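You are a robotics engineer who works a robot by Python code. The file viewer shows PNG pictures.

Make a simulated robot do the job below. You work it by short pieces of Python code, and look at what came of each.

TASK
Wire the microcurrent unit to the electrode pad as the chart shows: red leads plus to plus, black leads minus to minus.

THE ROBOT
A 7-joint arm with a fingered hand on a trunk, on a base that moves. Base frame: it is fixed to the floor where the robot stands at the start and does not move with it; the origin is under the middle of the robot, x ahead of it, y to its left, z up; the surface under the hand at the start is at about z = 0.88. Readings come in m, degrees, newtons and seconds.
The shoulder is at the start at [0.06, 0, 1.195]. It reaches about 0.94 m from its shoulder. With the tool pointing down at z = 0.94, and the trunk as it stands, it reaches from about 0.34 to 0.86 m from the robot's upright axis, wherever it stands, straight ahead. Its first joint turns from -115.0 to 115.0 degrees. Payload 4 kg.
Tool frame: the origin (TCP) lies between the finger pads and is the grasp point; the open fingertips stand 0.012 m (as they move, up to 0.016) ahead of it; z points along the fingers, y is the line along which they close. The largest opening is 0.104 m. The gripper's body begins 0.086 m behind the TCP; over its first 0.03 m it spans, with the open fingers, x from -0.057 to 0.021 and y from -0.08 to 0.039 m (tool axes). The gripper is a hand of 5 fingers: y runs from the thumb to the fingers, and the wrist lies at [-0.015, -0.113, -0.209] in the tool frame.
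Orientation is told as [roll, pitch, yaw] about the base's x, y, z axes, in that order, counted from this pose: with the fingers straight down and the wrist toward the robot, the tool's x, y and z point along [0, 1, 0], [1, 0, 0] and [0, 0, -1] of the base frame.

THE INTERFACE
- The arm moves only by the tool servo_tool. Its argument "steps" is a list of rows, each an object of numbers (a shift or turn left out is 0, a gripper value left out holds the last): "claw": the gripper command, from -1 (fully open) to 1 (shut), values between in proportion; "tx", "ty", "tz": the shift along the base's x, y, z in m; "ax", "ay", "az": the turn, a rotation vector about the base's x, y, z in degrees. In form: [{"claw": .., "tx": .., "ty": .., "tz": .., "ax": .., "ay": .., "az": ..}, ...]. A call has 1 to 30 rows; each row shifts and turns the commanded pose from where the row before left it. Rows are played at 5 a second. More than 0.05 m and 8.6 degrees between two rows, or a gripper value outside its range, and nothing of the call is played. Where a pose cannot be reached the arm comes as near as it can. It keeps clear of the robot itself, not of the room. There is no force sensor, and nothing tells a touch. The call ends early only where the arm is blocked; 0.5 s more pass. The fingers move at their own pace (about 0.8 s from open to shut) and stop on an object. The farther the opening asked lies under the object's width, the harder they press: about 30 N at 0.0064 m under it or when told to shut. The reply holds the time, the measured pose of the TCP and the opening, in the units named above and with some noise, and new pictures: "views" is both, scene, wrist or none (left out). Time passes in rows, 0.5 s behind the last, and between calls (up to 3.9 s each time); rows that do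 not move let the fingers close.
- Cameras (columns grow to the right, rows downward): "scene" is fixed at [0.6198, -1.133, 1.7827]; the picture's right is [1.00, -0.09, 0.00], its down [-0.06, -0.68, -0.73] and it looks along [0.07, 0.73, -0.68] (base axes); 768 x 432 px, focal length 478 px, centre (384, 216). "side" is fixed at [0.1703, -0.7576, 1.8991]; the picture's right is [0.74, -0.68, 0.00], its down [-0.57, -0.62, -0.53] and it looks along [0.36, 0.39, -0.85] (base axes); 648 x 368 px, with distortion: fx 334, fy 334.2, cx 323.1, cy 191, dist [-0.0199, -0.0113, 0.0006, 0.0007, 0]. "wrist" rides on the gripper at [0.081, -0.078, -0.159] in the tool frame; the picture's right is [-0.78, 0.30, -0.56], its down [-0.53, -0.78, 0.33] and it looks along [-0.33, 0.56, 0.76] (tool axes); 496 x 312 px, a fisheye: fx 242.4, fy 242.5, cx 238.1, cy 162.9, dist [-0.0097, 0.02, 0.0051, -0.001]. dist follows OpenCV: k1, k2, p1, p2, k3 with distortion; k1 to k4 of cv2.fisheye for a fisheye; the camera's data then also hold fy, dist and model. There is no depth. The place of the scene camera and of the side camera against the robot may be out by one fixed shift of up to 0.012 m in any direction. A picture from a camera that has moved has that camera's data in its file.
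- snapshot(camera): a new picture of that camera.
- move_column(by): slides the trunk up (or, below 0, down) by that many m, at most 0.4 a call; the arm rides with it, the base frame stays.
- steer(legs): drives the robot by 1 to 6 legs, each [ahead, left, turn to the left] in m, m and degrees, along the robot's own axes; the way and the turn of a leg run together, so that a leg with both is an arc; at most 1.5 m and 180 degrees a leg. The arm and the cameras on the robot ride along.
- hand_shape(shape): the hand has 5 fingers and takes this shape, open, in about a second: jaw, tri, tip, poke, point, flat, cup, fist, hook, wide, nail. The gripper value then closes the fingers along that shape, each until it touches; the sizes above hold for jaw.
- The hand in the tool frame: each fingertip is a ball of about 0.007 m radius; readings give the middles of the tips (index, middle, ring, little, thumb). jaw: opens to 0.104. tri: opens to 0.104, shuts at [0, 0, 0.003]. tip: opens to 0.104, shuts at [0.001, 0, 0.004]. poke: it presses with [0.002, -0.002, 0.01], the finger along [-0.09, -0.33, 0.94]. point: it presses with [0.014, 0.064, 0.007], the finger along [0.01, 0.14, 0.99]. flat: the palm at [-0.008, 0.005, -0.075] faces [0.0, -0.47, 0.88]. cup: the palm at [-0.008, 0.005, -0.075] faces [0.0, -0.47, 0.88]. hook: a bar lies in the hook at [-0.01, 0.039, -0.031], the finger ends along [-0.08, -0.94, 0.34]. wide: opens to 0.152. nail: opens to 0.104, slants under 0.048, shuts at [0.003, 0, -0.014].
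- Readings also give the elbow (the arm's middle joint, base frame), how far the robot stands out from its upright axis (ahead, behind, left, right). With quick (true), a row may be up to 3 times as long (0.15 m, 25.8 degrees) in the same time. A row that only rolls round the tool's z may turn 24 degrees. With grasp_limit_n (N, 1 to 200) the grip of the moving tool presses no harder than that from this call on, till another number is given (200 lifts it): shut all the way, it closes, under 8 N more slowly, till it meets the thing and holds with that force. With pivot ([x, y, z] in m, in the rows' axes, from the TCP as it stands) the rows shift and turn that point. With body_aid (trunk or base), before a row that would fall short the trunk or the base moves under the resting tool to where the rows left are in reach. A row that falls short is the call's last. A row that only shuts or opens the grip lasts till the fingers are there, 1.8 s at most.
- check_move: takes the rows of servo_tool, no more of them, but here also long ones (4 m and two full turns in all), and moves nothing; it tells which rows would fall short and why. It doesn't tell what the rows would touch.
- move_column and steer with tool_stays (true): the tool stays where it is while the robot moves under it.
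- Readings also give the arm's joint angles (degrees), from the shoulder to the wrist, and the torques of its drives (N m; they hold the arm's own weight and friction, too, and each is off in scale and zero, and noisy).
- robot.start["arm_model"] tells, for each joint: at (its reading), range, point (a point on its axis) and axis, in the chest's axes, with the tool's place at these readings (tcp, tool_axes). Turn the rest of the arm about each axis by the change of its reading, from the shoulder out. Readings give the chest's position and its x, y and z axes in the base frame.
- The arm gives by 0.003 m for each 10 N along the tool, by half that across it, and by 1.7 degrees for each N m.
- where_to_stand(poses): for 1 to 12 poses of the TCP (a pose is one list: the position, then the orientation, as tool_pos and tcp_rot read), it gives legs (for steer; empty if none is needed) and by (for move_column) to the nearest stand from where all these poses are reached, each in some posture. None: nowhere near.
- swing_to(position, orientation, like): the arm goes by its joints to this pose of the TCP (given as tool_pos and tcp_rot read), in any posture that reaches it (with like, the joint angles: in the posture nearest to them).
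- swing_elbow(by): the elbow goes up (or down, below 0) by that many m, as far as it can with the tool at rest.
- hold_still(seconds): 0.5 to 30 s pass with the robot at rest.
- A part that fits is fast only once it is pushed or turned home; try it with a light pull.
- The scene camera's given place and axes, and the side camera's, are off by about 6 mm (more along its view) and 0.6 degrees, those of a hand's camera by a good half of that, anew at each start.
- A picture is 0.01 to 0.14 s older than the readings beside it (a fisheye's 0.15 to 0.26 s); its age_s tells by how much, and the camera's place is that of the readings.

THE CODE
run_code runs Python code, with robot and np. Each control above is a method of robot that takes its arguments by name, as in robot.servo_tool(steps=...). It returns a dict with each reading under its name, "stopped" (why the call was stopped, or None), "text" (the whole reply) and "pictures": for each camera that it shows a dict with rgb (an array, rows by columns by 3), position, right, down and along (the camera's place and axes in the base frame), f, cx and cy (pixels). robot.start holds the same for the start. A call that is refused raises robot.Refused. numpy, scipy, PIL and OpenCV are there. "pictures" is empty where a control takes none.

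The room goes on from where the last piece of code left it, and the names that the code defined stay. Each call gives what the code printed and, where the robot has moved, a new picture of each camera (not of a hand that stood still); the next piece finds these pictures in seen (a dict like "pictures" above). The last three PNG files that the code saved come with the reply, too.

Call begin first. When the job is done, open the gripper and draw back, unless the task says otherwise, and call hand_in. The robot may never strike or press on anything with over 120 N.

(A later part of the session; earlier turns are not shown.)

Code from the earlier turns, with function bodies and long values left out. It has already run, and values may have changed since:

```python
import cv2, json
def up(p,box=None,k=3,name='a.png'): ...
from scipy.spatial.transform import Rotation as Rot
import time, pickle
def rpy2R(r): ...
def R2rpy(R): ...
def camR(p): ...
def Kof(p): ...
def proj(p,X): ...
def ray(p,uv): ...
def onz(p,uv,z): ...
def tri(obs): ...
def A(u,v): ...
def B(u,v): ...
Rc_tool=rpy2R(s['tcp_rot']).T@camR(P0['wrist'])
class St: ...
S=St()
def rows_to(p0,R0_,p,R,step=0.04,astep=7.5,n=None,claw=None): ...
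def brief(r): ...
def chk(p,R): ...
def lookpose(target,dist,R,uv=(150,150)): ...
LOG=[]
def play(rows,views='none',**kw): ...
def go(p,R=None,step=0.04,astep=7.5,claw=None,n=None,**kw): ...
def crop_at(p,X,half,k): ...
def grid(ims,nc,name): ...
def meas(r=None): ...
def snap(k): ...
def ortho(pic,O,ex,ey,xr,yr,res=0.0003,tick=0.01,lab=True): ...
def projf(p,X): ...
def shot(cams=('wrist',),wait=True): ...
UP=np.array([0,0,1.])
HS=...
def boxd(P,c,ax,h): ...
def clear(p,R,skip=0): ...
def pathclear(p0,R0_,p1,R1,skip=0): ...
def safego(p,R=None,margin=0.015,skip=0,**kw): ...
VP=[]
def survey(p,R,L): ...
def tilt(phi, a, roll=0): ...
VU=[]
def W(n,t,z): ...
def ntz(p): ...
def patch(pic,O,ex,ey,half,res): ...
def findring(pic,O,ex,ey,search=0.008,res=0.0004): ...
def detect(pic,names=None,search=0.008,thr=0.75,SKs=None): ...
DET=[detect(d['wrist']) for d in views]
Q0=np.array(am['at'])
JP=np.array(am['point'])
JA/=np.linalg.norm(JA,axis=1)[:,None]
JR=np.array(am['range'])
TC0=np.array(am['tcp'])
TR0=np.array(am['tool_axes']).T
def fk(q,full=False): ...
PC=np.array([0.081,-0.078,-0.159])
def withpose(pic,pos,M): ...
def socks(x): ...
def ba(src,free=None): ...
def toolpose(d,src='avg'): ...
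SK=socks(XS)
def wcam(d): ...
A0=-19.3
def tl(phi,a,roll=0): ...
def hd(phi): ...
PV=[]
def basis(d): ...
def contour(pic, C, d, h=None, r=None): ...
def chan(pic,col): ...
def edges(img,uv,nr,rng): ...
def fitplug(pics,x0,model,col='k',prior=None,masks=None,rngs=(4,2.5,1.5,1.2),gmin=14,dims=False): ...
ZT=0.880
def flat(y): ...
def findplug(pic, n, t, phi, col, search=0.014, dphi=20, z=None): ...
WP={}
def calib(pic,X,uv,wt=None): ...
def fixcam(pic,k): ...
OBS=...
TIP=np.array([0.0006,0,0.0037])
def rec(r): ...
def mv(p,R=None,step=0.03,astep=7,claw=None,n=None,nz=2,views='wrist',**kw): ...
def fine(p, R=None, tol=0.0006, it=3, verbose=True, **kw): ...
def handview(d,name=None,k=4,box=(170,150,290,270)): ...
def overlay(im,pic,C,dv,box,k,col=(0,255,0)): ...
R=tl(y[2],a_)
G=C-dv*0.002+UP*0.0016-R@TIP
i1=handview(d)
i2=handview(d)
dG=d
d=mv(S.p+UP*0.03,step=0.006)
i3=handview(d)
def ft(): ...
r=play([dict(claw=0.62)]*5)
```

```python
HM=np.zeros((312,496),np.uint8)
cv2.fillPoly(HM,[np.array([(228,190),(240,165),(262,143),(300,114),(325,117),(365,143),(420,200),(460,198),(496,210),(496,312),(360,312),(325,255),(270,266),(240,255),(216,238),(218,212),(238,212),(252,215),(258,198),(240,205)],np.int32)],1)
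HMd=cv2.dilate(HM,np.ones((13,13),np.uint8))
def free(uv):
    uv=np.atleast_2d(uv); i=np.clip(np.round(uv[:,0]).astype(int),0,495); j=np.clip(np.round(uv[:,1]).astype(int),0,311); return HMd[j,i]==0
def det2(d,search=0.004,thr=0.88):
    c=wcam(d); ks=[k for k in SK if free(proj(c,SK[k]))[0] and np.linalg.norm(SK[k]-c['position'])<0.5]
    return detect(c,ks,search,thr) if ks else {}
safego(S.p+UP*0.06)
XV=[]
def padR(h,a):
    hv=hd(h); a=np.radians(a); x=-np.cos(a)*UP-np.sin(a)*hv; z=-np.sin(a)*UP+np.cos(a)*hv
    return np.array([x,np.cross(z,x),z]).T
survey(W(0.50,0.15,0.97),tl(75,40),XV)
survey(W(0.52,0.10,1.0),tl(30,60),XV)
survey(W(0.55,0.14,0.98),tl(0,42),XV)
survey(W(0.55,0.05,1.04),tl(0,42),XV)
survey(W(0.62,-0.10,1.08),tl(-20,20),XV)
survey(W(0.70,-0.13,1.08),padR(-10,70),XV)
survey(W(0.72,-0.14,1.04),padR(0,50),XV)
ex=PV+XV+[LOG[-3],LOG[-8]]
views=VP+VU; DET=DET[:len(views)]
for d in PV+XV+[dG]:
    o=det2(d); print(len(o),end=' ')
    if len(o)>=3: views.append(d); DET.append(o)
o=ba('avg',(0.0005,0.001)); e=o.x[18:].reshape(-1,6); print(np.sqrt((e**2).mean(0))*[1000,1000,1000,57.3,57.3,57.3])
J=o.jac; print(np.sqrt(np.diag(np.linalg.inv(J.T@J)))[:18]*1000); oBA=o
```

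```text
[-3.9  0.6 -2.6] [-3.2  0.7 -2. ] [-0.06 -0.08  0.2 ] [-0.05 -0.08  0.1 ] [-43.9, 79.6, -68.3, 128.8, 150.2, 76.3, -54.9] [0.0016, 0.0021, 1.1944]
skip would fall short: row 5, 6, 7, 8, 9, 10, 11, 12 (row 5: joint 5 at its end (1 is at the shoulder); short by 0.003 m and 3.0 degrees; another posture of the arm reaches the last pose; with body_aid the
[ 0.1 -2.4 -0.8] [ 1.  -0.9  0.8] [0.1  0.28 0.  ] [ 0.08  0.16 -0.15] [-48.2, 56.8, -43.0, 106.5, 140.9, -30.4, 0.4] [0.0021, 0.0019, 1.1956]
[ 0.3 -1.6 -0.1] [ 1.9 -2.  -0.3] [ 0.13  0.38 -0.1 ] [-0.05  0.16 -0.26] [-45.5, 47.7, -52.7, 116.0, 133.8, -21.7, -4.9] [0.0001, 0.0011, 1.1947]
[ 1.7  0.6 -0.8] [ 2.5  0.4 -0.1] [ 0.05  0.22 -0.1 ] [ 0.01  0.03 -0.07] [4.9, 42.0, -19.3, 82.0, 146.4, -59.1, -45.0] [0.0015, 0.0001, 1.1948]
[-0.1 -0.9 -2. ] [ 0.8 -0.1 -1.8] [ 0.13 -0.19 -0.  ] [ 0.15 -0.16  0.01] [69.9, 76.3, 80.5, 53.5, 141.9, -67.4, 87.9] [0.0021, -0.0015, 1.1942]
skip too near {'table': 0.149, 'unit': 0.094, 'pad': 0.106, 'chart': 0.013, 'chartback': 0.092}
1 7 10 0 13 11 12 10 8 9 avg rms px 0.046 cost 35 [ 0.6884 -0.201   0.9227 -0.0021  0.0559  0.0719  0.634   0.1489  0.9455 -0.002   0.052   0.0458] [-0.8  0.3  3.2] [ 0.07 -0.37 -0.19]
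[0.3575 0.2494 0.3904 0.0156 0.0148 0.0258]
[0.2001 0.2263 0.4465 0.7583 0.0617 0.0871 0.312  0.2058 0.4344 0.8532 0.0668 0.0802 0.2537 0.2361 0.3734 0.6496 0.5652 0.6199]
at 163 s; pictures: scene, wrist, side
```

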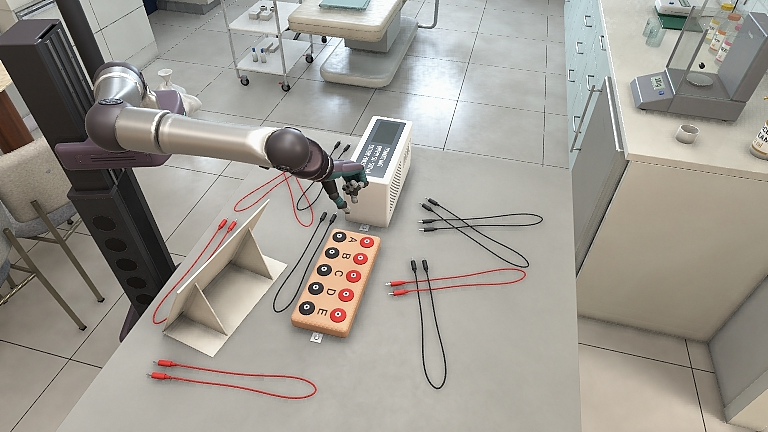

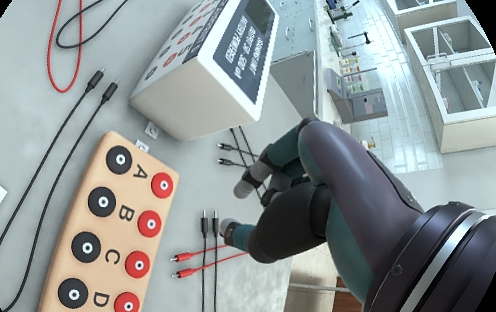

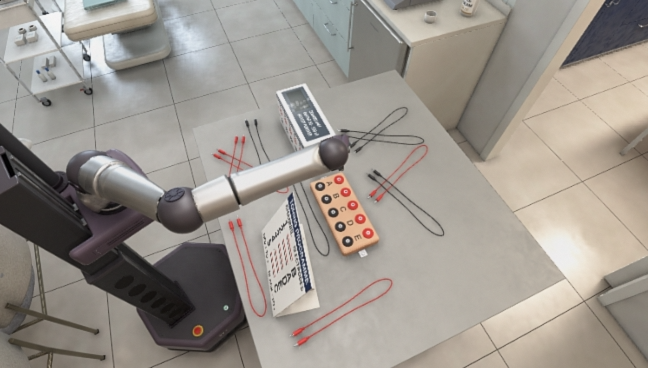

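```python
XS=oBA.x[:12].copy(); SK=socks(XS); PCc=PC+oBA.x[12:15]; RCc=Rc_tool@Rot.from_rotvec(oBA.x[15:18]).as_matrix()
def chest(r=None):
    r=r or S.last; return np.array(r['chest position']),np.array(r['chest axes']).T
def armpts(q,ch):
    p,R,pts,axs=fk(q,True); sh,el,wr=pts[1],pts[3],pts[5]
    P=np.array([sh+(el-sh)*f for f in np.linspace(0.2,1,6)]+[el+(wr-el)*f for f in np.linspace(0.12,1,9)]); r=np.r_[[0.05]*5,0.06,[0.047]*9]
    return P@ch[1].T+ch[0],r
def armclear(q,ch):
    P,r=armpts(q,ch); m={'table':float((P[:,2]-r-ZT).min())}
    for k,(c,ax,h) in OBS.items(): m[k]=float((boxd(P,c,ax,h)-r).min())
    return {k:round(v,3) for k,v in m.items()}
print(armclear(S.last['joint angles'],chest()),S.last['elbow'])
d=mv(S.p+UP*0.10)
r=robot.swing_elbow(by=0.15); S.last=r; brief(r); print(r['elbow'],armclear(S.last['joint angles'],chest()),S.p)
y,n,e,_=fitplug([wcam(d) for d in PV],[0.512,0.329,0.886,82,0,0.0126,0.0058],lambda x:(W(*x[:3]),hd(x[3])*np.cos(x[4])+UP*np.sin(x[4]),x[5],x[6])); print(y,n,e)
```

```text
{'table': 0.281, 'unit': 0.289, 'pad': 0.311, 'chart': 0.138, 'chartback': 0.231} [0.178, -0.3192, 1.2776]
t 165.3 pos [ 0.6164 -0.3561  1.1789] rot [-19.9, -0.1, 60.9] open 0.0207 q [65.3, 63.1, 68.0, 45.1, 160.7, -74.7, 84.8] stop None
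[0.1907, -0.281, 1.3518] {'table': 0.296, 'unit': 0.367, 'pad': 0.41, 'chart': 0.231, 'chartback': 0.319} [ 0.6177 -0.3541  1.18  ]
[ 0.5121  0.3293  0.8878 81.8503  0.0129  0.0127  0.0058] 144 0.4391955138289004
at 165 s; pictures: scene, wrist, side
```

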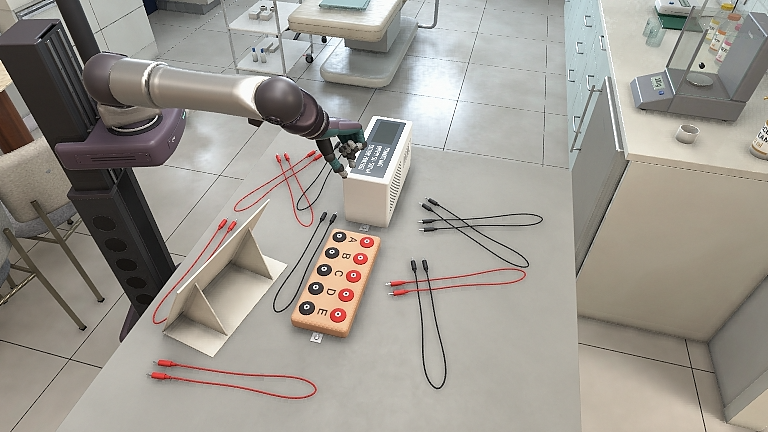

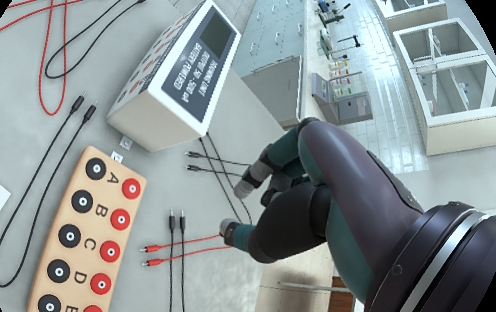

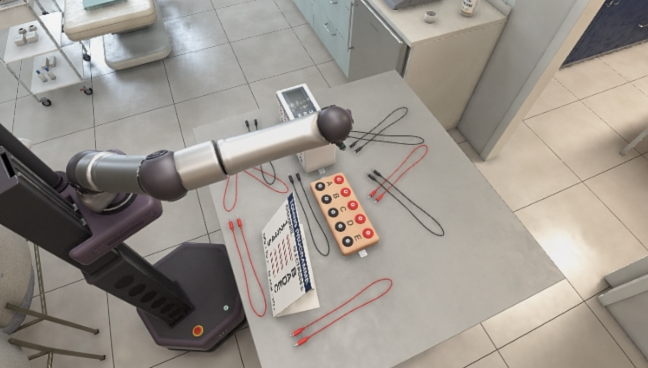

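```python
ZP=0.8878; ZT=0.8818
def rod(a,th):
    K=np.array([[0,-a[2],a[1]],[a[2],0,-a[0]],[-a[1],a[0],0]]); return np.eye(3)+np.sin(th)*K+(1-np.cos(th))*K@K
JK=[np.array([[0,-a[2],a[1]],[a[2],0,-a[0]],[-a[1],a[0],0]]) for a in JA]; JK2=[k@k for k in JK]; I3=np.eye(3)
def fk(q,full=False):
    Rm=I3; tm=np.zeros(3); pts=np.empty((7,3)); axs=np.empty((7,3)); th=np.radians(np.asarray(q,float)-Q0); sn=np.sin(th); cs=1-np.cos(th)
    for i in range(7):
        pts[i]=Rm@JP[i]+tm; axs[i]=Rm@JA[i]; Rm=Rm@(I3+sn[i]*JK[i]+cs[i]*JK2[i]); tm=pts[i]-Rm@JP[i]
    if full: return Rm@TC0+tm,Rm@TR0,pts,axs
    return Rm@TC0+tm,Rm@TR0
def rv(M): return cv2.Rodrigues(M)[0].ravel()
QM=JR.mean(1); QH=(JR[:,1]-JR[:,0])/2
def ik(p,R,q,ch,it=40,null=0.0):
    p=ch[1].T@(p-ch[0]); R=ch[1].T@R; q=np.array(q,float)
    for i in range(it):
        pc,Rc,pts,axs=fk(q,True); e=np.r_[p-pc,0.25*rv(R@Rc.T)]; ne=np.linalg.norm(e)
        if ne<2e-4 and (null==0 or i>it//2): break
        J=np.r_[np.cross(axs,pc-pts).T,0.25*axs.T]; u=(q-QM)/QH
        w=np.where(np.abs(u)>0.85,np.maximum(0.02,(1-np.abs(u))/0.15),1.0)
        Ji=(J*w).T@np.linalg.inv((J*w)@J.T+1e-4*np.eye(6)); dq=Ji@(e*min(1,0.12/max(ne,1e-9)))
        if null and i<=it//2: g=-null*u**5; dq+=g-Ji@(J@g)
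        q=np.clip(q+np.degrees(dq*min(1,0.5/max(np.abs(dq).max(),1e-9))),JR[:,0],JR[:,1])
    return q,ne
def qmargin(q): return float(np.min(np.minimum(q-JR[:,0],JR[:,1]-q)))
def simpath(q,ways,ch):
    # ways: list of (p,R); returns end q, least joint margin, least arm clearance, worst error
    mg=999; cl=9; we=0
    for (p0,Ra),(p1,Rb) in zip(ways[:-1],ways[1:]):
        w=rv(Rb@Ra.T); n=max(1,int(np.linalg.norm(p1-p0)/0.04)+1,int(np.linalg.norm(w)/0.12)+1)
        for t in np.arange(1,n+1)/n:
            q,e=ik(p0+(p1-p0)*t,cv2.Rodrigues(w*t)[0]@Ra,q,ch,it=8); we=max(we,e); mg=min(mg,qmargin(q)); cl=min(cl,min(armclear(q,ch).values()))
    return q,mg,cl,we
rng_=np.random.default_rng(0)
def postures(ways,ch,n=40,top=4,show=True):
    out=[]
    for i in range(n):
        q0=QM+QH*rng_.uniform(-0.8,0.8,7); q0[1]=rng_.uniform(10,80); q0[2]=rng_.uniform(-80,80)
        q,e=ik(*ways[0],q0,ch,it=60,null=0.05 if i%2 else 0)
        if e>1e-3 or any(np.abs(q-o[1]).max()<15 for o in out): continue
        qe,mg,cl,we=simpath(q,ways,ch); mg=min(mg,qmargin(q)); ez=armpts(q,ch)[0][5,2]-ch[0][2]
        out.append((min(mg,30)+100*min(cl,0.12)+40*min(ez,0.2)-(100 if we>0.003 else 0),q,qe,mg,cl,we,ez))
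    out.sort(key=lambda o:-o[0])
    if show:
        for o in out[:top]: print('  %.0f'%o[0],o[1].round(0),o[2].round(0),'margin %.0f clear %.3f err %.4f elbow %.2f'%o[3:])
    return out
def stand(t,z,n=0.0,head=0):
    a=np.radians(head+A0); return W(n,t,z),np.array([[np.cos(a),-np.sin(a),0],[np.sin(a),np.cos(a),0],[0,0,1]])
t0=time.time()
for z in (1.195,1.38):
    print(z); ways=[(W(0.539,0.29,0.95),tl(80,42)),(W(0.539,0.32,0.89),tl(80,42)),(W(0.53,0.3,0.97),tl(80,42)),(W(0.56,0.2,0.95),tl(0,42)),(W(0.62,0.2,0.925),tl(0,42))]
    postures(ways,stand(0,z,head=19.3))
print(time.time()-t0)
for t,z in [(-0.25,1.3),(-0.35,1.3),(-0.35,1.2),(-0.35,1.38)]:
  for k,h in [('A-',42),('E-',42),('A+',27),('E+',27)]:
    print(t,z,k,clear(SK[k]+UP*0.014,padR(h,42),2)); postures([(SK[k]+UP*0.08,padR(h,42)),(SK[k]+UP*0.014,padR(h,42))],stand(t,z),n=14,top=1)
```

```text
1.195
  49 [ 11.  50.  16. 113.  -5. -34.  42.] [-12.  62.   6.  84. 103. -61.  16.] margin 35 clear 0.107 err 0.0000 elbow 0.23
  49 [ -1.  49.   3. 113. -12. -35.  58.] [-24.  63. -11.  84. 118. -51.  11.] margin 35 clear 0.107 err 0.0000 elbow 0.23
  49 [-15.  50. -14. 113. -19. -38.  76.] [-59. 105. -85.  84.  58.  49. 118.] margin 35 clear 0.107 err 0.0002 elbow 0.23
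  49 [-30.  54. -31. 113. -24. -43.  94.] [-58.  96. -76.  84.  44.  42. 126.] margin 35 clear 0.107 err 0.0000 elbow 0.20
1.38
  43 [ -6.  80.  -3.  96. -10. -49.  61.] [-11.  90.   8.  64.  94. -60.  24.] margin 51 clear 0.107 err 0.0000 elbow 0.06
  42 [-23.  83. -21.  96.  -8. -52.  83.] [-24.  90. -12.  64. 117. -48.  20.] margin 47 clear 0.107 err 0.0001 elbow 0.04
  41 [ 18.  84.  23.  96. -10. -45.  28.] [  7.  98.  40.  64.  63. -80.  20.] margin 29 clear 0.107 err 0.0000 elbow 0.04
  26 [-52. 107. -54.  96.  -1. -55. 129.] [-50. 111. -64.  64.  29.  38. 153.] margin 19 clear 0.107 err 0.0000 elbow -0.10
2.2774875164031982
-0.25 1.3 A- {'table': 0.052, 'unit': 0.071, 'pad': 0.012, 'chart': 0.052, 'chartback': 0.027}
  38 [  -0.   71.   -4.   68. -109.  -68.  -16.] [   0.   80.   -3.   62. -108.  -66.  -19.] margin 47 clear 0.033 err 0.0000 elbow 0.12
-0.25 1.3 E- {'table': 0.052, 'unit': 0.294, 'pad': 0.012, 'chart': 0.095, 'chartback': 0.054}
  38 [  23.   77.   -1.   52. -126.  -84.  -15.] [  23.   87.   -1.   45. -126.  -83.  -17.] margin 31 clear 0.049 err 0.0000 elbow 0.08
-0.25 1.3 A+ {'table': 0.052, 'unit': 0.06, 'pad': 0.011, 'chart': 0.075, 'chartback': 0.05}
  38 [  -2.   74.   -4.   60. -101.  -59.   -7.] [  -1.   83.   -3.   54. -100.  -58.  -10.] margin 52 clear 0.043 err 0.0000 elbow 0.10
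-0.25 1.3 E+ {'table': 0.052, 'unit': 0.284, 'pad': 0.011, 'chart': 0.117, 'chartback': 0.096}
  38 [  25.   81.   10.   45. -129.  -71.   -2.] [  25.   91.   10.   37. -129.  -71.   -3.] margin 35 clear 0.053 err 0.0000 elbow 0.06
-0.35 1.3 A- {'table': 0.052, 'unit': 0.071, 'pad': 0.012, 'chart': 0.052, 'chartback': 0.027}
  38 [ -12.   72.   -7.   66. -100.  -64.  -13.] [-11.  81.  -6.  60. -99. -62. -16.] margin 51 clear 0.032 err 0.0000 elbow 0.11
-0.35 1.3 E- {'table': 0.052, 'unit': 0.294, 'pad': 0.012, 'chart': 0.095, 'chartback': 0.054}
  40 [  16.   73.    3.   63. -124.  -73.  -15.] [  16.   82.    4.   57. -124.  -72.  -18.] margin 40 clear 0.061 err 0.0000 elbow 0.10
-0.35 1.3 A+ {'table': 0.052, 'unit': 0.06, 'pad': 0.011, 'chart': 0.075, 'chartback': 0.05}
  38 [-13.  75.  -8.  58. -93. -54.  -3.] [-12.  84.  -7.  51. -91. -53.  -6.] margin 49 clear 0.042 err 0.0000 elbow 0.09
-0.35 1.3 E+ {'table': 0.052, 'unit': 0.284, 'pad': 0.011, 'chart': 0.117, 'chartback': 0.096}
  40 [  10.   76.   -4.   56. -108.  -68.   -8.] [  11.   85.   -4.   49. -108.  -66.  -10.] margin 47 clear 0.068 err 0.0000 elbow 0.09
-0.35 1.2 A- {'table': 0.052, 'unit': 0.071, 'pad': 0.012, 'chart': 0.052, 'chartback': 0.027}
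  40 [   1.   60.   16.   71. -124.  -55.    1.] [   1.   68.   17.   69. -123.  -53.   -5.] margin 40 clear 0.028 err 0.0000 elbow 0.17
-0.35 1.2 E- {'table': 0.052, 'unit': 0.294, 'pad': 0.012, 'chart': 0.095, 'chartback': 0.054}
  42 [  18.   61.    6.   68. -127.  -76.   -8.] [  18.   69.    6.   65. -127.  -73.  -13.] margin 37 clear 0.052 err 0.0000 elbow 0.17
-0.35 1.2 A+ {'table': 0.052, 'unit': 0.06, 'pad': 0.011, 'chart': 0.075, 'chartback': 0.05}
  40 [ -10.   63.   -3.   63. -103.  -53.    5.] [ -10.   71.   -1.   60. -101.  -51.   -0.] margin 58 clear 0.038 err 0.0000 elbow 0.16
-0.35 1.2 E+ {'table': 0.052, 'unit': 0.284, 'pad': 0.011, 'chart': 0.117, 'chartback': 0.096}
  42 [   4.   65.  -17.   61. -101.  -76.   -3.] [  5.  73. -16.  58. -99. -74.  -7.] margin 39 clear 0.058 err 0.0000 elbow 0.15
-0.35 1.38 A- {'table': 0.052, 'unit': 0.071, 'pad': 0.012, 'chart': 0.052, 'chartback': 0.027}
  35 [   2.   84.   20.   59. -127.  -49.  -10.] [   1.   95.   20.   49. -127.  -51.  -11.] margin 37 clear 0.035 err 0.0000 elbow 0.03
-0.35 1.38 E- {'table': 0.052, 'unit': 0.294, 'pad': 0.012, 'chart': 0.095, 'chartback': 0.054}
  38 [  14.   84.   -2.   55. -119.  -74.  -20.] [  14.   95.   -2.   44. -119.  -74.  -20.] margin 41 clear 0.062 err 0.0000 elbow 0.04
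-0.35 1.38 A+ {'table': 0.052, 'unit': 0.06, 'pad': 0.011, 'chart': 0.075, 'chartback': 0.05}
  35 [  -3.   87.   13.   49. -112.  -44.   -4.] [  -5.   98.   13.   38. -112.  -45.   -4.] margin 36 clear 0.044 err 0.0000 elbow 0.02
-0.35 1.38 E+ {'table': 0.052, 'unit': 0.284, 'pad': 0.011, 'chart': 0.117, 'chartback': 0.096}
  37 [  12.   87.   -1.   47. -110.  -65.  -10.] [  12.   99.   -2.   35. -110.  -65.   -9.] margin 33 clear 0.066 err 0.0001 elbow 0.02
at 165 s; pictures: none, as the robot has not moved
```

```python
def swing(p,R,q):
    q,e=ik(np.array(p),R,q,chest(),it=40)
    r=robot.swing_to(position=[float(x) for x in p],orientation=[float(x) for x in R2rpy(R)],like=[float(x) for x in q]); S.last=r; S.p=np.array(p,float); S.R=R.copy(); S.off=np.zeros(3); brief(r)
    if r['stopped']: raise RuntimeError(r['text'])
def sgo(p,R=None,margin=0.012,skip=0,am=0.02,**kw):
    if R is None: R=S.R
    p=np.array(p,float); c=pathclear(S.p,S.R,p,R,skip)
    if min(c.values())<margin: raise RuntimeError('too near %s'%c)
    q,mg,cl,we=simpath(np.array(S.last['joint angles']),[(S.p,S.R),(p,R)],chest())
    if cl<am: raise RuntimeError('arm too near %.3f %s'%(cl,q))
    t=robot.check_move(steps=rows_to(S.p,S.R,p,R,n=14))['text']
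    if not t.startswith('every row'): raise RuntimeError(t.split('\n')[0]+' sim %s %.0f %.3f'%(q.round(),mg,we))
    kw.setdefault('nz',0); kw.setdefault('views','none')
    d=mv(p,R,**kw); c=min(armclear(S.last['joint angles'],chest()).values())
    if c<am+0.01: print('ARM CLEARANCE',c)
    return d
sgo(W(0.58,0.05,1.24),padR(-10,80))
swing(W(0.52,0.22,1.2),tl(60,35),[-5,30,0,110,-10,-30,58])
y=WP['K1a']; R=tl(y[2],42); dv=hd(y[2]); C=W(y[0],y[1],ZP)
sgo(C-dv*0.035+UP*0.04,R,claw=0.62); brief(S.last)
d=mv(S.p)
y,sc,nn,e=findplug(wcam(d),*y,'k',search=0.006,dphi=5); print(y,sc,nn,e)
R=tl(y[2],42); dv=hd(y[2]); C=W(y[0],y[1],ZP)
G=C-dv*0.002+UP*0.0035-R@TIP
d=fine(G+UP*0.012+R[:,1]*0.001,R,it=2); print(ft())
for dz in (0.004,0.002,0.001,0.0):
    d=mv(G+S.off+UP*dz+R[:,1]*0.001,step=0.004); print(dz,(ntz(toolpose(d)[0]-G)*1000).round(1),S.last['joint torques'],ft())
handview(d,'a.png')
```

```text
t 174.2 pos [0.5637 0.0357 1.2   ] rot [34.9, -0.3, -49.3] open 0.0207 q [-73.3, 15.2, -75.4, 116.2, 9.2, 11.8, 58.0] stop None
t 176.7 pos [0.5968 0.0919 0.9272] rot [42.1, 0.0, -28.8] open 0.0207 q [-2.2, 51.7, -0.2, 113.7, -13.6, -39.6, 60.7] stop None
[ 0.5391  0.3218 80.3697] 0.8 36 0.16
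  err [0.4 0.8 2.3] [-0.1  0.1 -0.1]
  err [-1.7  0.4 -1.2] [-0.1  0.1 -0. ]
open 0.0207 idx [0.0002, 0.0166, 0.0042] thb [0.0003, -0.0182, 0.0032]
0.004 [ 0.3 -0.6  4.6] [-0.32, -18.76, 0.87, -3.68, 0.12, -1.24, -0.14] open 0.0207 idx [0.0002, 0.0166, 0.0042] thb [0.0003, -0.0182, 0.0032]
0.002 [ 1.4 -0.2  2.4] [0.39, -18.62, 1.0, -3.38, -0.09, -1.2, -0.03] open 0.0207 idx [0.0002, 0.0166, 0.0042] thb [0.0003, -0.0182, 0.0032]
0.001 [ 1.9 -0.6  2.2] [0.47, -18.38, 0.73, -3.42, -0.03, -1.23, -0.13] open 0.0207 idx [0.0002, 0.0166, 0.0042] thb [0.0003, -0.0182, 0.0032]
0.0 [ 0.3 -0.6  1.8] [-0.03, -18.56, 0.79, -3.08, 0.08, -1.25, -0.11] open 0.0207 idx [0.0002, 0.0166, 0.0042] thb [0.0003, -0.0182, 0.0032]
at 183 s; pictures: scene, wrist, side, a.png
```

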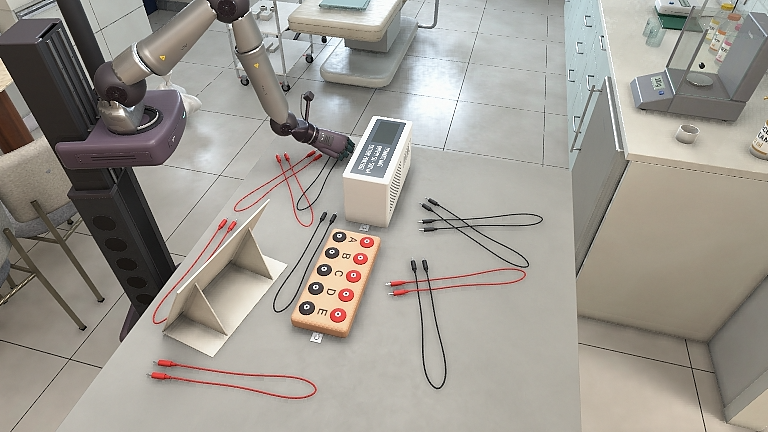

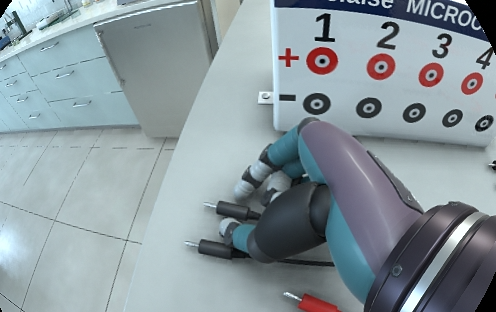

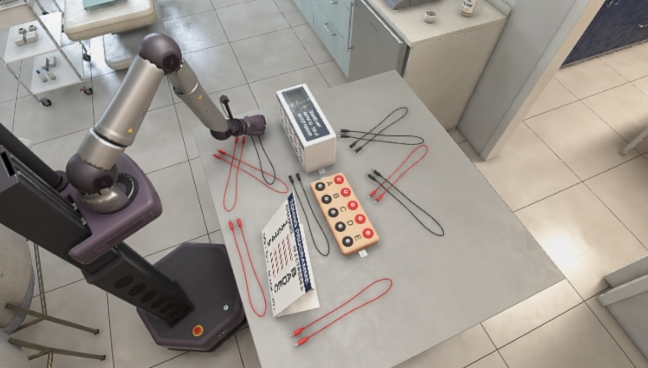

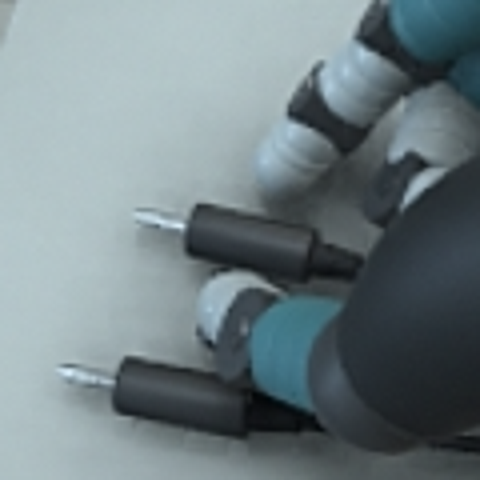

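```python
def tipz(d):
    p,R=toolpose(d); return (p+R@TIP)[2]-ZP
for i in range(5):
    d=mv(S.p-UP*0.001); print(i,round((S.p-G)[2]*1000,1),(ntz(toolpose(d)[0]-G)*1000).round(1),'tip above axis %.1f'%(1000*tipz(d)),S.last['tcp_rot'],S.last['joint torques'],ft())
    if S.last['joint torques'][1]>-15.5: break
handview(d,'a.png')
```

```text
0 0.0 [-0.2  0.2  0.2] tip above axis 3.7 [42.1, 0.0, -28.8] [0.02, -18.54, 0.84, -3.36, 0.0, -1.21, -0.12] open 0.0207 idx [0.0002, 0.0166, 0.0042] thb [0.0003, -0.0182, 0.0032]
1 -1.0 [-0.6 -0.6 -1. ] tip above axis 2.5 [42.1, 0.0, -28.8] [0.26, -18.54, 0.88, -3.37, -0.03, -1.24, -0.11] open 0.0207 idx [0.0002, 0.0166, 0.0042] thb [0.0003, -0.0182, 0.0032]
2 -2.0 [-0.8 -0.2 -1.4] tip above axis 2.1 [42.1, 0.0, -28.8] [-0.2, -18.27, 1.2, -2.9, -0.17, -0.94, -0.1] open 0.0206 idx [0.0002, 0.0166, 0.0042] thb [-0.0005, -0.0165, 0.0024]
3 -3.0 [-0.7  0.2 -1.6] tip above axis 1.9 [42.1, 0.0, -28.8] [-0.31, -16.85, 1.32, -2.68, -0.24, -0.6, -0.16] open 0.0192 idx [0.0002, 0.0166, 0.0042] thb [0.0009, -0.0177, 0.0028]
4 -4.0 [-0.3  0.9 -1.5] tip above axis 2.0 [42.1, 0.0, -28.9] [-0.77, -16.31, 1.44, -2.23, -0.16, -0.58, -0.24] open 0.0207 idx [0.0002, 0.0166, 0.0042] thb [0.0001, -0.0179, 0.0029]
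at 186 s; pictures: scene, wrist, side, a.png
```

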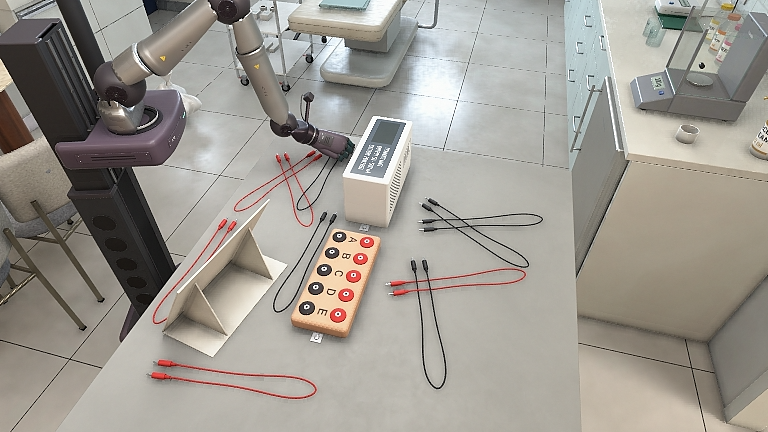

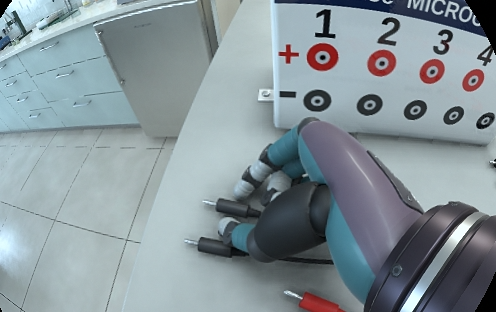

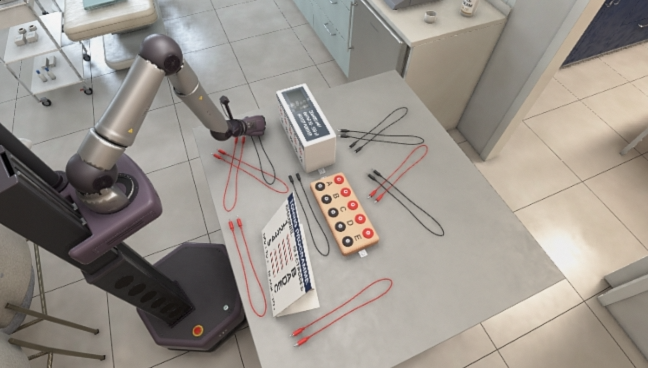

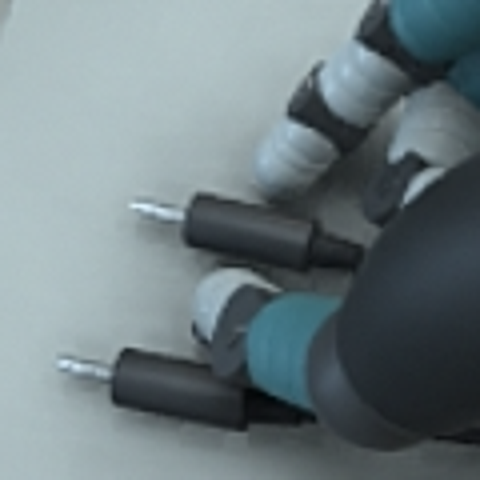

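```python
for i in range(4):
    d=mv(S.p+UP*(0.002 if i==0 else 0.0007)); print('tip %.1f'%(1000*tipz(d)),S.last['joint torques'])
    if S.last['joint torques'][5]<-1.1: break
r=play([dict(claw=0.9)]); d=mv(S.p); i1=handview(d); print(ft(),'tip %.1f'%(1000*tipz(d)),S.last['joint torques']); dG=d
d=mv(S.p+UP*0.03,step=0.006); i2=handview(d); print(ft())
grid([i1,i2],2,'a.png')
```

```text
tip 2.8 [0.25, -17.2, 0.82, -1.95, -0.24, -0.44, -0.17]
tip 2.7 [-0.38, -16.97, 0.94, -2.66, -0.08, -0.62, -0.18]
tip 3.3 [-0.08, -18.65, 1.22, -2.73, -0.19, -0.85, -0.07]
tip 3.8 [-0.23, -19.86, 1.03, -3.02, 0.07, -1.24, -0.09]
open 0.0071 idx [0.0017, 0.0049, 0.0018] thb [0.0013, -0.0047, 0.0009] tip 7.4 [0.21, -13.81, 0.58, -1.45, -0.07, 0.13, -0.32]
open 0.0050 idx [0.0016, 0.01, 0.0042] thb [0.0, -0.0086, 0.0028]
at 195 s; pictures: scene, wrist, side, a.png
```

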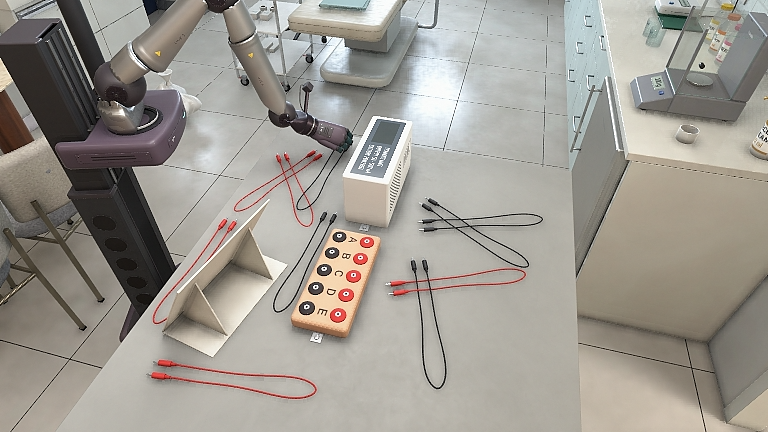

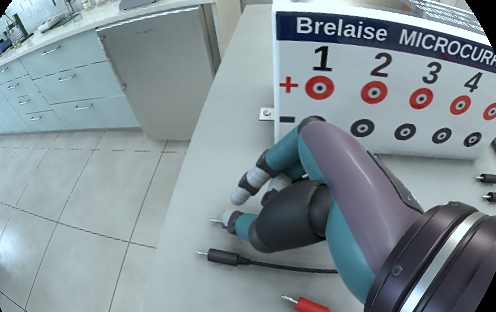

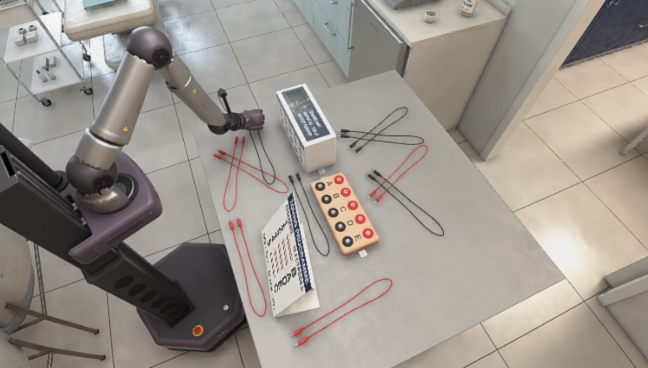

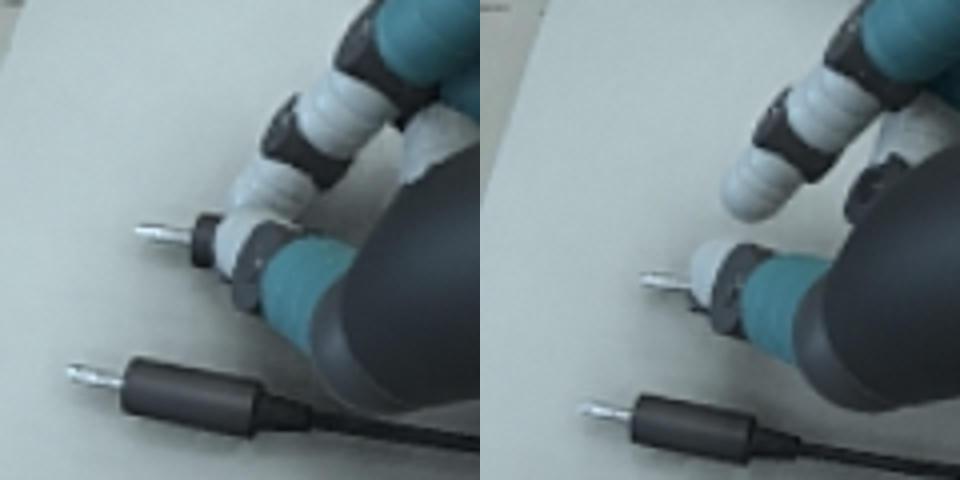

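```python
SIG=np.array([0.5,0.8,0.5,0.4,0.1,0.1,0.06])
def force(r,tau0,dirs=None):
    # force on the hand at the TCP (base axes), from the change of the drive torques
    p,R,pts,axs=fk(r['joint angles'],True); Ca=np.array(r['chest axes']).T; J=(np.cross(axs,p-pts)@Ca.T)
    if dirs is not None: J=J@np.atleast_2d(dirs).T
    return np.linalg.lstsq(-J/SIG[:,None],(np.array(r['joint torques'])-tau0)/SIG,rcond=None)[0]
def touchdown(F=4,step=0.001,nmax=10,dirv=-UP,tau0=None,verbose=True):
    if tau0 is None: tau0=np.array(S.last['joint torques'])
    for i in range(nmax):
        d=mv(S.p+dirv*step,views='none',nz=1); f=force(S.last,tau0,-dirv)[0]
        if verbose: print('   z %.1f F %.1f'%(1000*((np.array(S.last['tool_pos'])+S.R@TIP)[2]-ZP),f),end=';')
        if f>F: break
    if verbose: print()
    return tau0
def look(y,col,a,back=0.035,upz=0.04,claw=0.62,search=0.012,dphi=15):
    R=tl(y[2],a); sgo(W(y[0],y[1],ZP)-hd(y[2])*back+UP*upz,R,claw=claw); d=mv(S.p)
    y,sc,nn,e=findplug(wcam(d),*y,col,search=search,dphi=dphi); print('plug',y,sc,nn,e); return y
y=look(y,'k',42)
R=tl(y[2],42); dv=hd(y[2]); C=W(y[0],y[1],ZP); G=C-dv*0.001+UP*0.002-R@TIP
d=fine(G+UP*0.013,R,it=1); d=mv(G+S.off+UP*0.005,step=0.003)
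tau0=touchdown(6); d=mv(S.p); i0=handview(d); print(ft(),tipz(d))
r=play([dict(claw=0.82)]); d=mv(S.p); i1=handview(d); print(ft(),'tip %.1f'%(1000*tipz(d)),force(S.last,tau0)); dG=d
d=mv(S.p+UP*0.03,step=0.006); i2=handview(d); print(ft())
grid([i0,i1,i2],3,'a.png')
```

```text
plug [ 0.5382  0.3218 85.3817] 0.75 36 0.53
  err [ 3.7 -2.7 -1.7] [-0.1 -0.1  0.2]
   z 6.2 F -0.0;   z 4.5 F 0.1;   z 4.1 F 0.5;   z 3.0 F 0.1;   z 1.9 F 2.0;   z 1.7 F 2.4;   z 1.4 F 3.6;   z 1.5 F 5.8;   z 1.8 F 9.1;
open 0.0187 idx [0.0008, 0.0163, 0.0035] thb [0.0011, -0.0184, 0.0032] 0.002426962768402263
open 0.0111 idx [0.0035, 0.0065, 0.0016] thb [0.0022, -0.0108, 0.001] tip 0.7 [-0.0857 -0.2354  6.1595]
open 0.0077 idx [0.0002, 0.0117, 0.0045] thb [-0.0011, -0.0124, 0.0033]
at 210 s; pictures: scene, wrist, side, a.png
```

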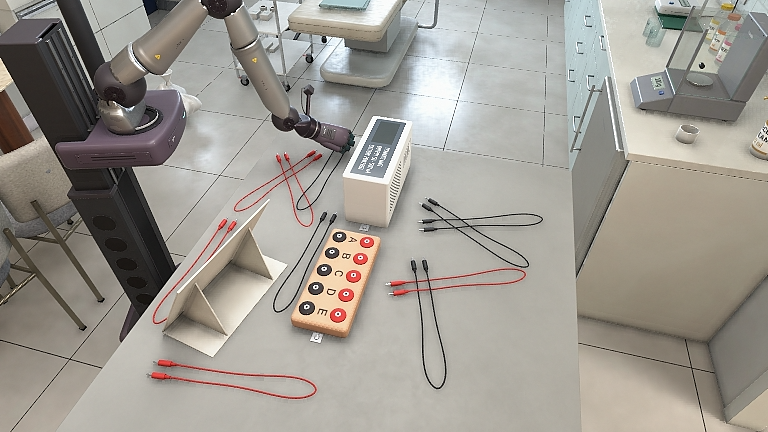

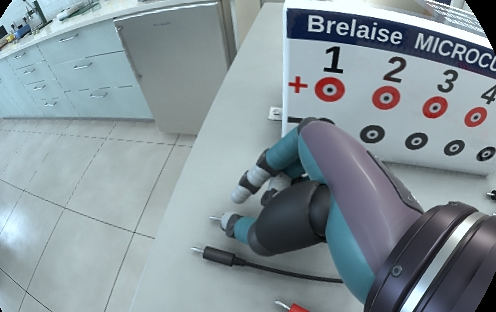

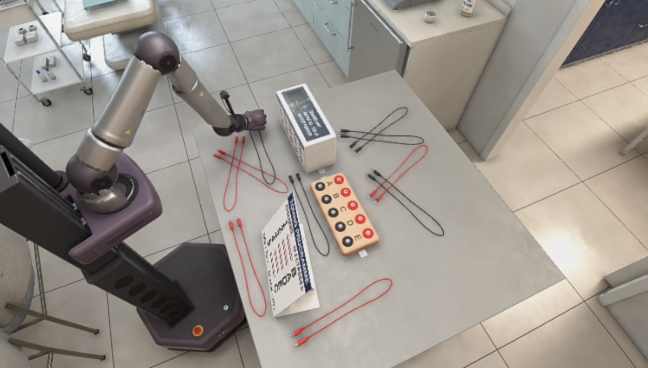

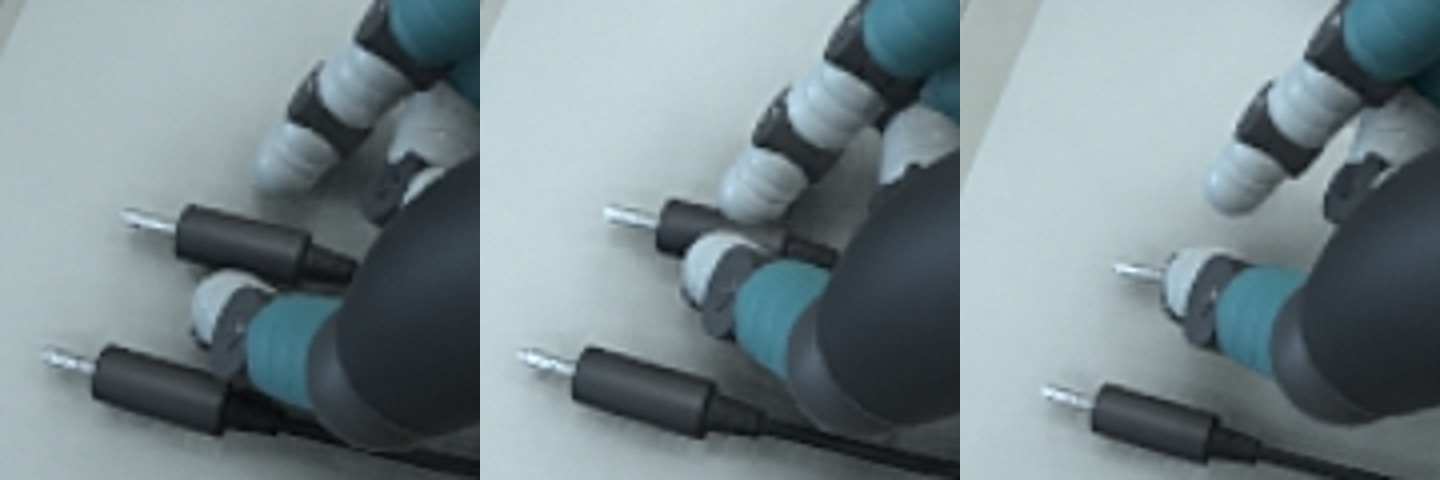

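```python
sgo(S.p+UP*0.04)
robot.hand_shape(shape='nail'); S.claw=-1
r=play([dict(claw=0.58)]); print(ft())
HS_tip=HS.copy(); HS[0]=[.002,.018,-.0135,.008]; HS[1]=[.002,-.018,-.0145,.008]; HS[2]=[.006,.036,-.022,.009]; HS[3]=[.010,.046,-.042,.010]; HS[6]=[.002,-.034,-.022,.010]; HS[7]=[.002,-.043,-.045,.016]
TIP=np.array([0.0026,0,-0.0141])
y=look(y,'k',20,back=0.03,upz=0.025,claw=0.58)
R=tl(y[2],20); dv=hd(y[2]); C=W(y[0],y[1],ZP); G=C-dv*0.001+UP*0.002-R@TIP
d=fine(G+UP*0.014,R,it=1); d=mv(G+S.off+UP*0.008,step=0.003)
tau0=touchdown(1.5); d=mv(S.p); i0=handview(d); print(ft(),tipz(d))
r=play([dict(claw=1)],grasp_limit_n=5); d=mv(S.p); i1=handview(d); print(ft(),'tip %.1f'%(1000*tipz(d)),force(S.last,tau0)); dG=d
d=mv(S.p+UP*0.032,step=0.008); i2=handview(d); print(ft())
grid([i0,i1,i2],3,'a.png')
```

```text
open 0.0216 idx [0.0035, 0.0177, -0.0139] thb [0.0025, -0.0195, -0.0152]
plug [ 0.5399  0.3219 87.882 ] 0.85 36 0.21
  err [-3.   0.6 -0.1] [-0.1  0.   0.1]
   z 7.3 F 1.1;   z 7.2 F 1.3;   z 6.9 F 2.8;
open 0.0216 idx [0.0023, 0.0185, -0.0121] thb [0.003, -0.0189, -0.015] 0.008777755411169652
open 0.0046 idx [0.0037, 0.007, -0.0146] thb [0.0027, -0.013, -0.015] tip 9.5 [0.563  0.358  1.7573]
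open 0.0000 idx [0.005, 0.0028, -0.0139] thb [0.002, -0.008, -0.0161]
at 227 s; pictures: scene, wrist, side, a.png
```

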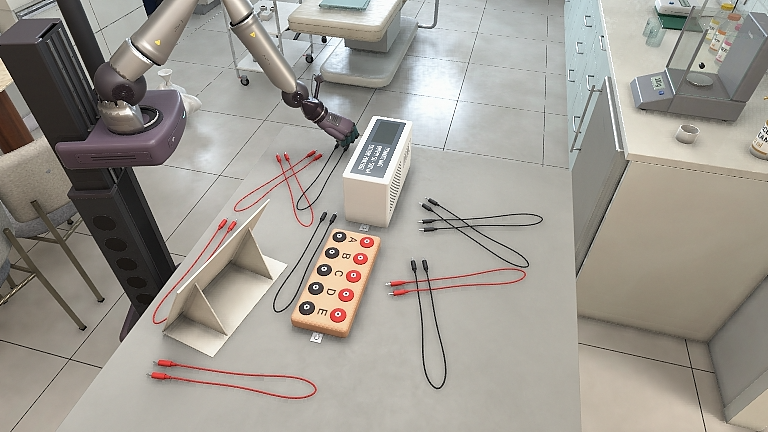

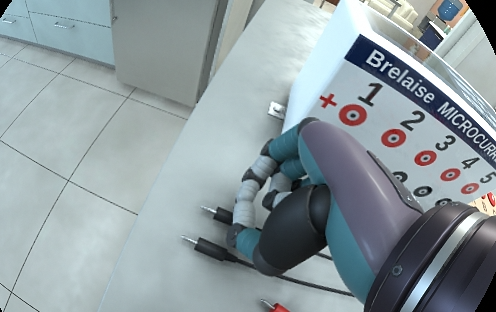

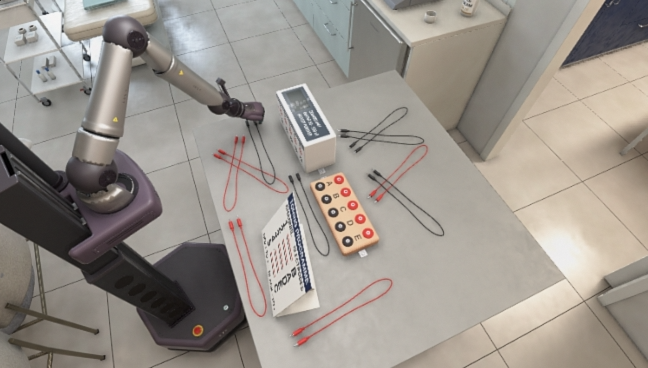

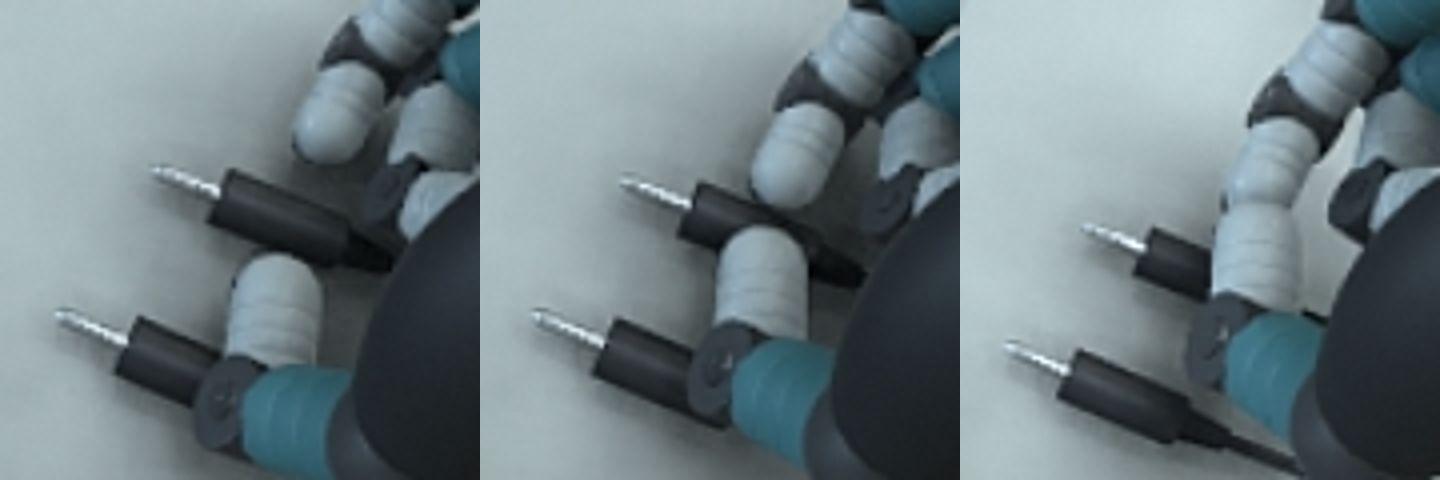

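```python
HS_nail=HS.copy(); TIPS={'tip':np.array([0.0006,0,0.0037]),'nail':np.array([0.0026,0,-0.0141])}
def shape(sh,claw=0.6):
    global HS,TIP
    S.last=robot.hand_shape(shape=sh); S.claw=-1; S.shape=sh; TIP=TIPS[sh]; HS=HS_tip if sh=='tip' else HS_nail
    play([dict(claw=claw)],grasp_limit_n=200)
sgo(S.p+UP*0.04,margin=0.005); shape('tip',0.62)
y=look(y,'k',20,back=0.03,upz=0.04)
R=tl(y[2],20); dv=hd(y[2]); C=W(y[0],y[1],ZP); G=C+UP*0.004-R@TIP
d=fine(G+UP*0.013,R,it=1); d=mv(G+S.off,step=0.004); print(tipz(d))
play([dict(claw=c) for c in (0.45,0.3,0.15,0,-0.15,-0.3)]); d=mv(S.p+UP*0.06); i0=handview(d,box=(150,150,290,290),k=3)
shape('nail',0.58)
y=look(y,'k',20,back=0.03,upz=0.025,claw=0.58)
R=tl(y[2],20); dv=hd(y[2]); C=W(y[0],y[1],ZP); G=C-dv*0.001+UP*0.002-R@TIP
d=fine(G+UP*0.014,R,it=1); d=mv(G+S.off+UP*0.008,step=0.003)
tau0=touchdown(2); d=mv(S.p); i0=handview(d); print(ft(),tipz(d))
r=play([dict(claw=1)],grasp_limit_n=5); d=mv(S.p); i1=handview(d); print(ft(),'tip %.1f'%(1000*tipz(d)),force(S.last,tau0)); dG=d
d=mv(S.p+UP*0.032,step=0.008); i2=handview(d); print(ft())
grid([i0,i1,i2],3,'a.png')
```

```text
plug [ 0.5374  0.3224 87.3596] 0.88 36 0.29
  err [0.1 3.3 0.3] [-0.  -0.1  0.1]
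0.00309373301789706
plug [ 0.5375  0.3234 87.1484] 0.88 36 0.19
  err [-1.  -0.7 -0.7] [ 0.  -0.1 -0.2]
   z 8.1 F 0.5;   z 7.6 F -0.2;   z 7.2 F 0.0;   z 4.4 F -0.0;   z 3.5 F 0.5;   z 3.3 F 0.3;   z 2.3 F 0.7;   z 0.8 F -0.1;   z 1.0 F 0.3;   z 0.5 F 1.8;
open 0.0221 idx [0.0025, 0.0176, -0.015] thb [0.0033, -0.0189, -0.0153] 0.00042900841745630025
open 0.0076 idx [0.0039, 0.0093, -0.0138] thb [0.003, -0.0131, -0.0162] tip -1.1 [0.6129 0.8041 0.0701]
open 0.0076 idx [0.0039, 0.0093, -0.0138] thb [0.003, -0.0131, -0.0162]
at 258 s; pictures: scene, wrist, side, a.png
```

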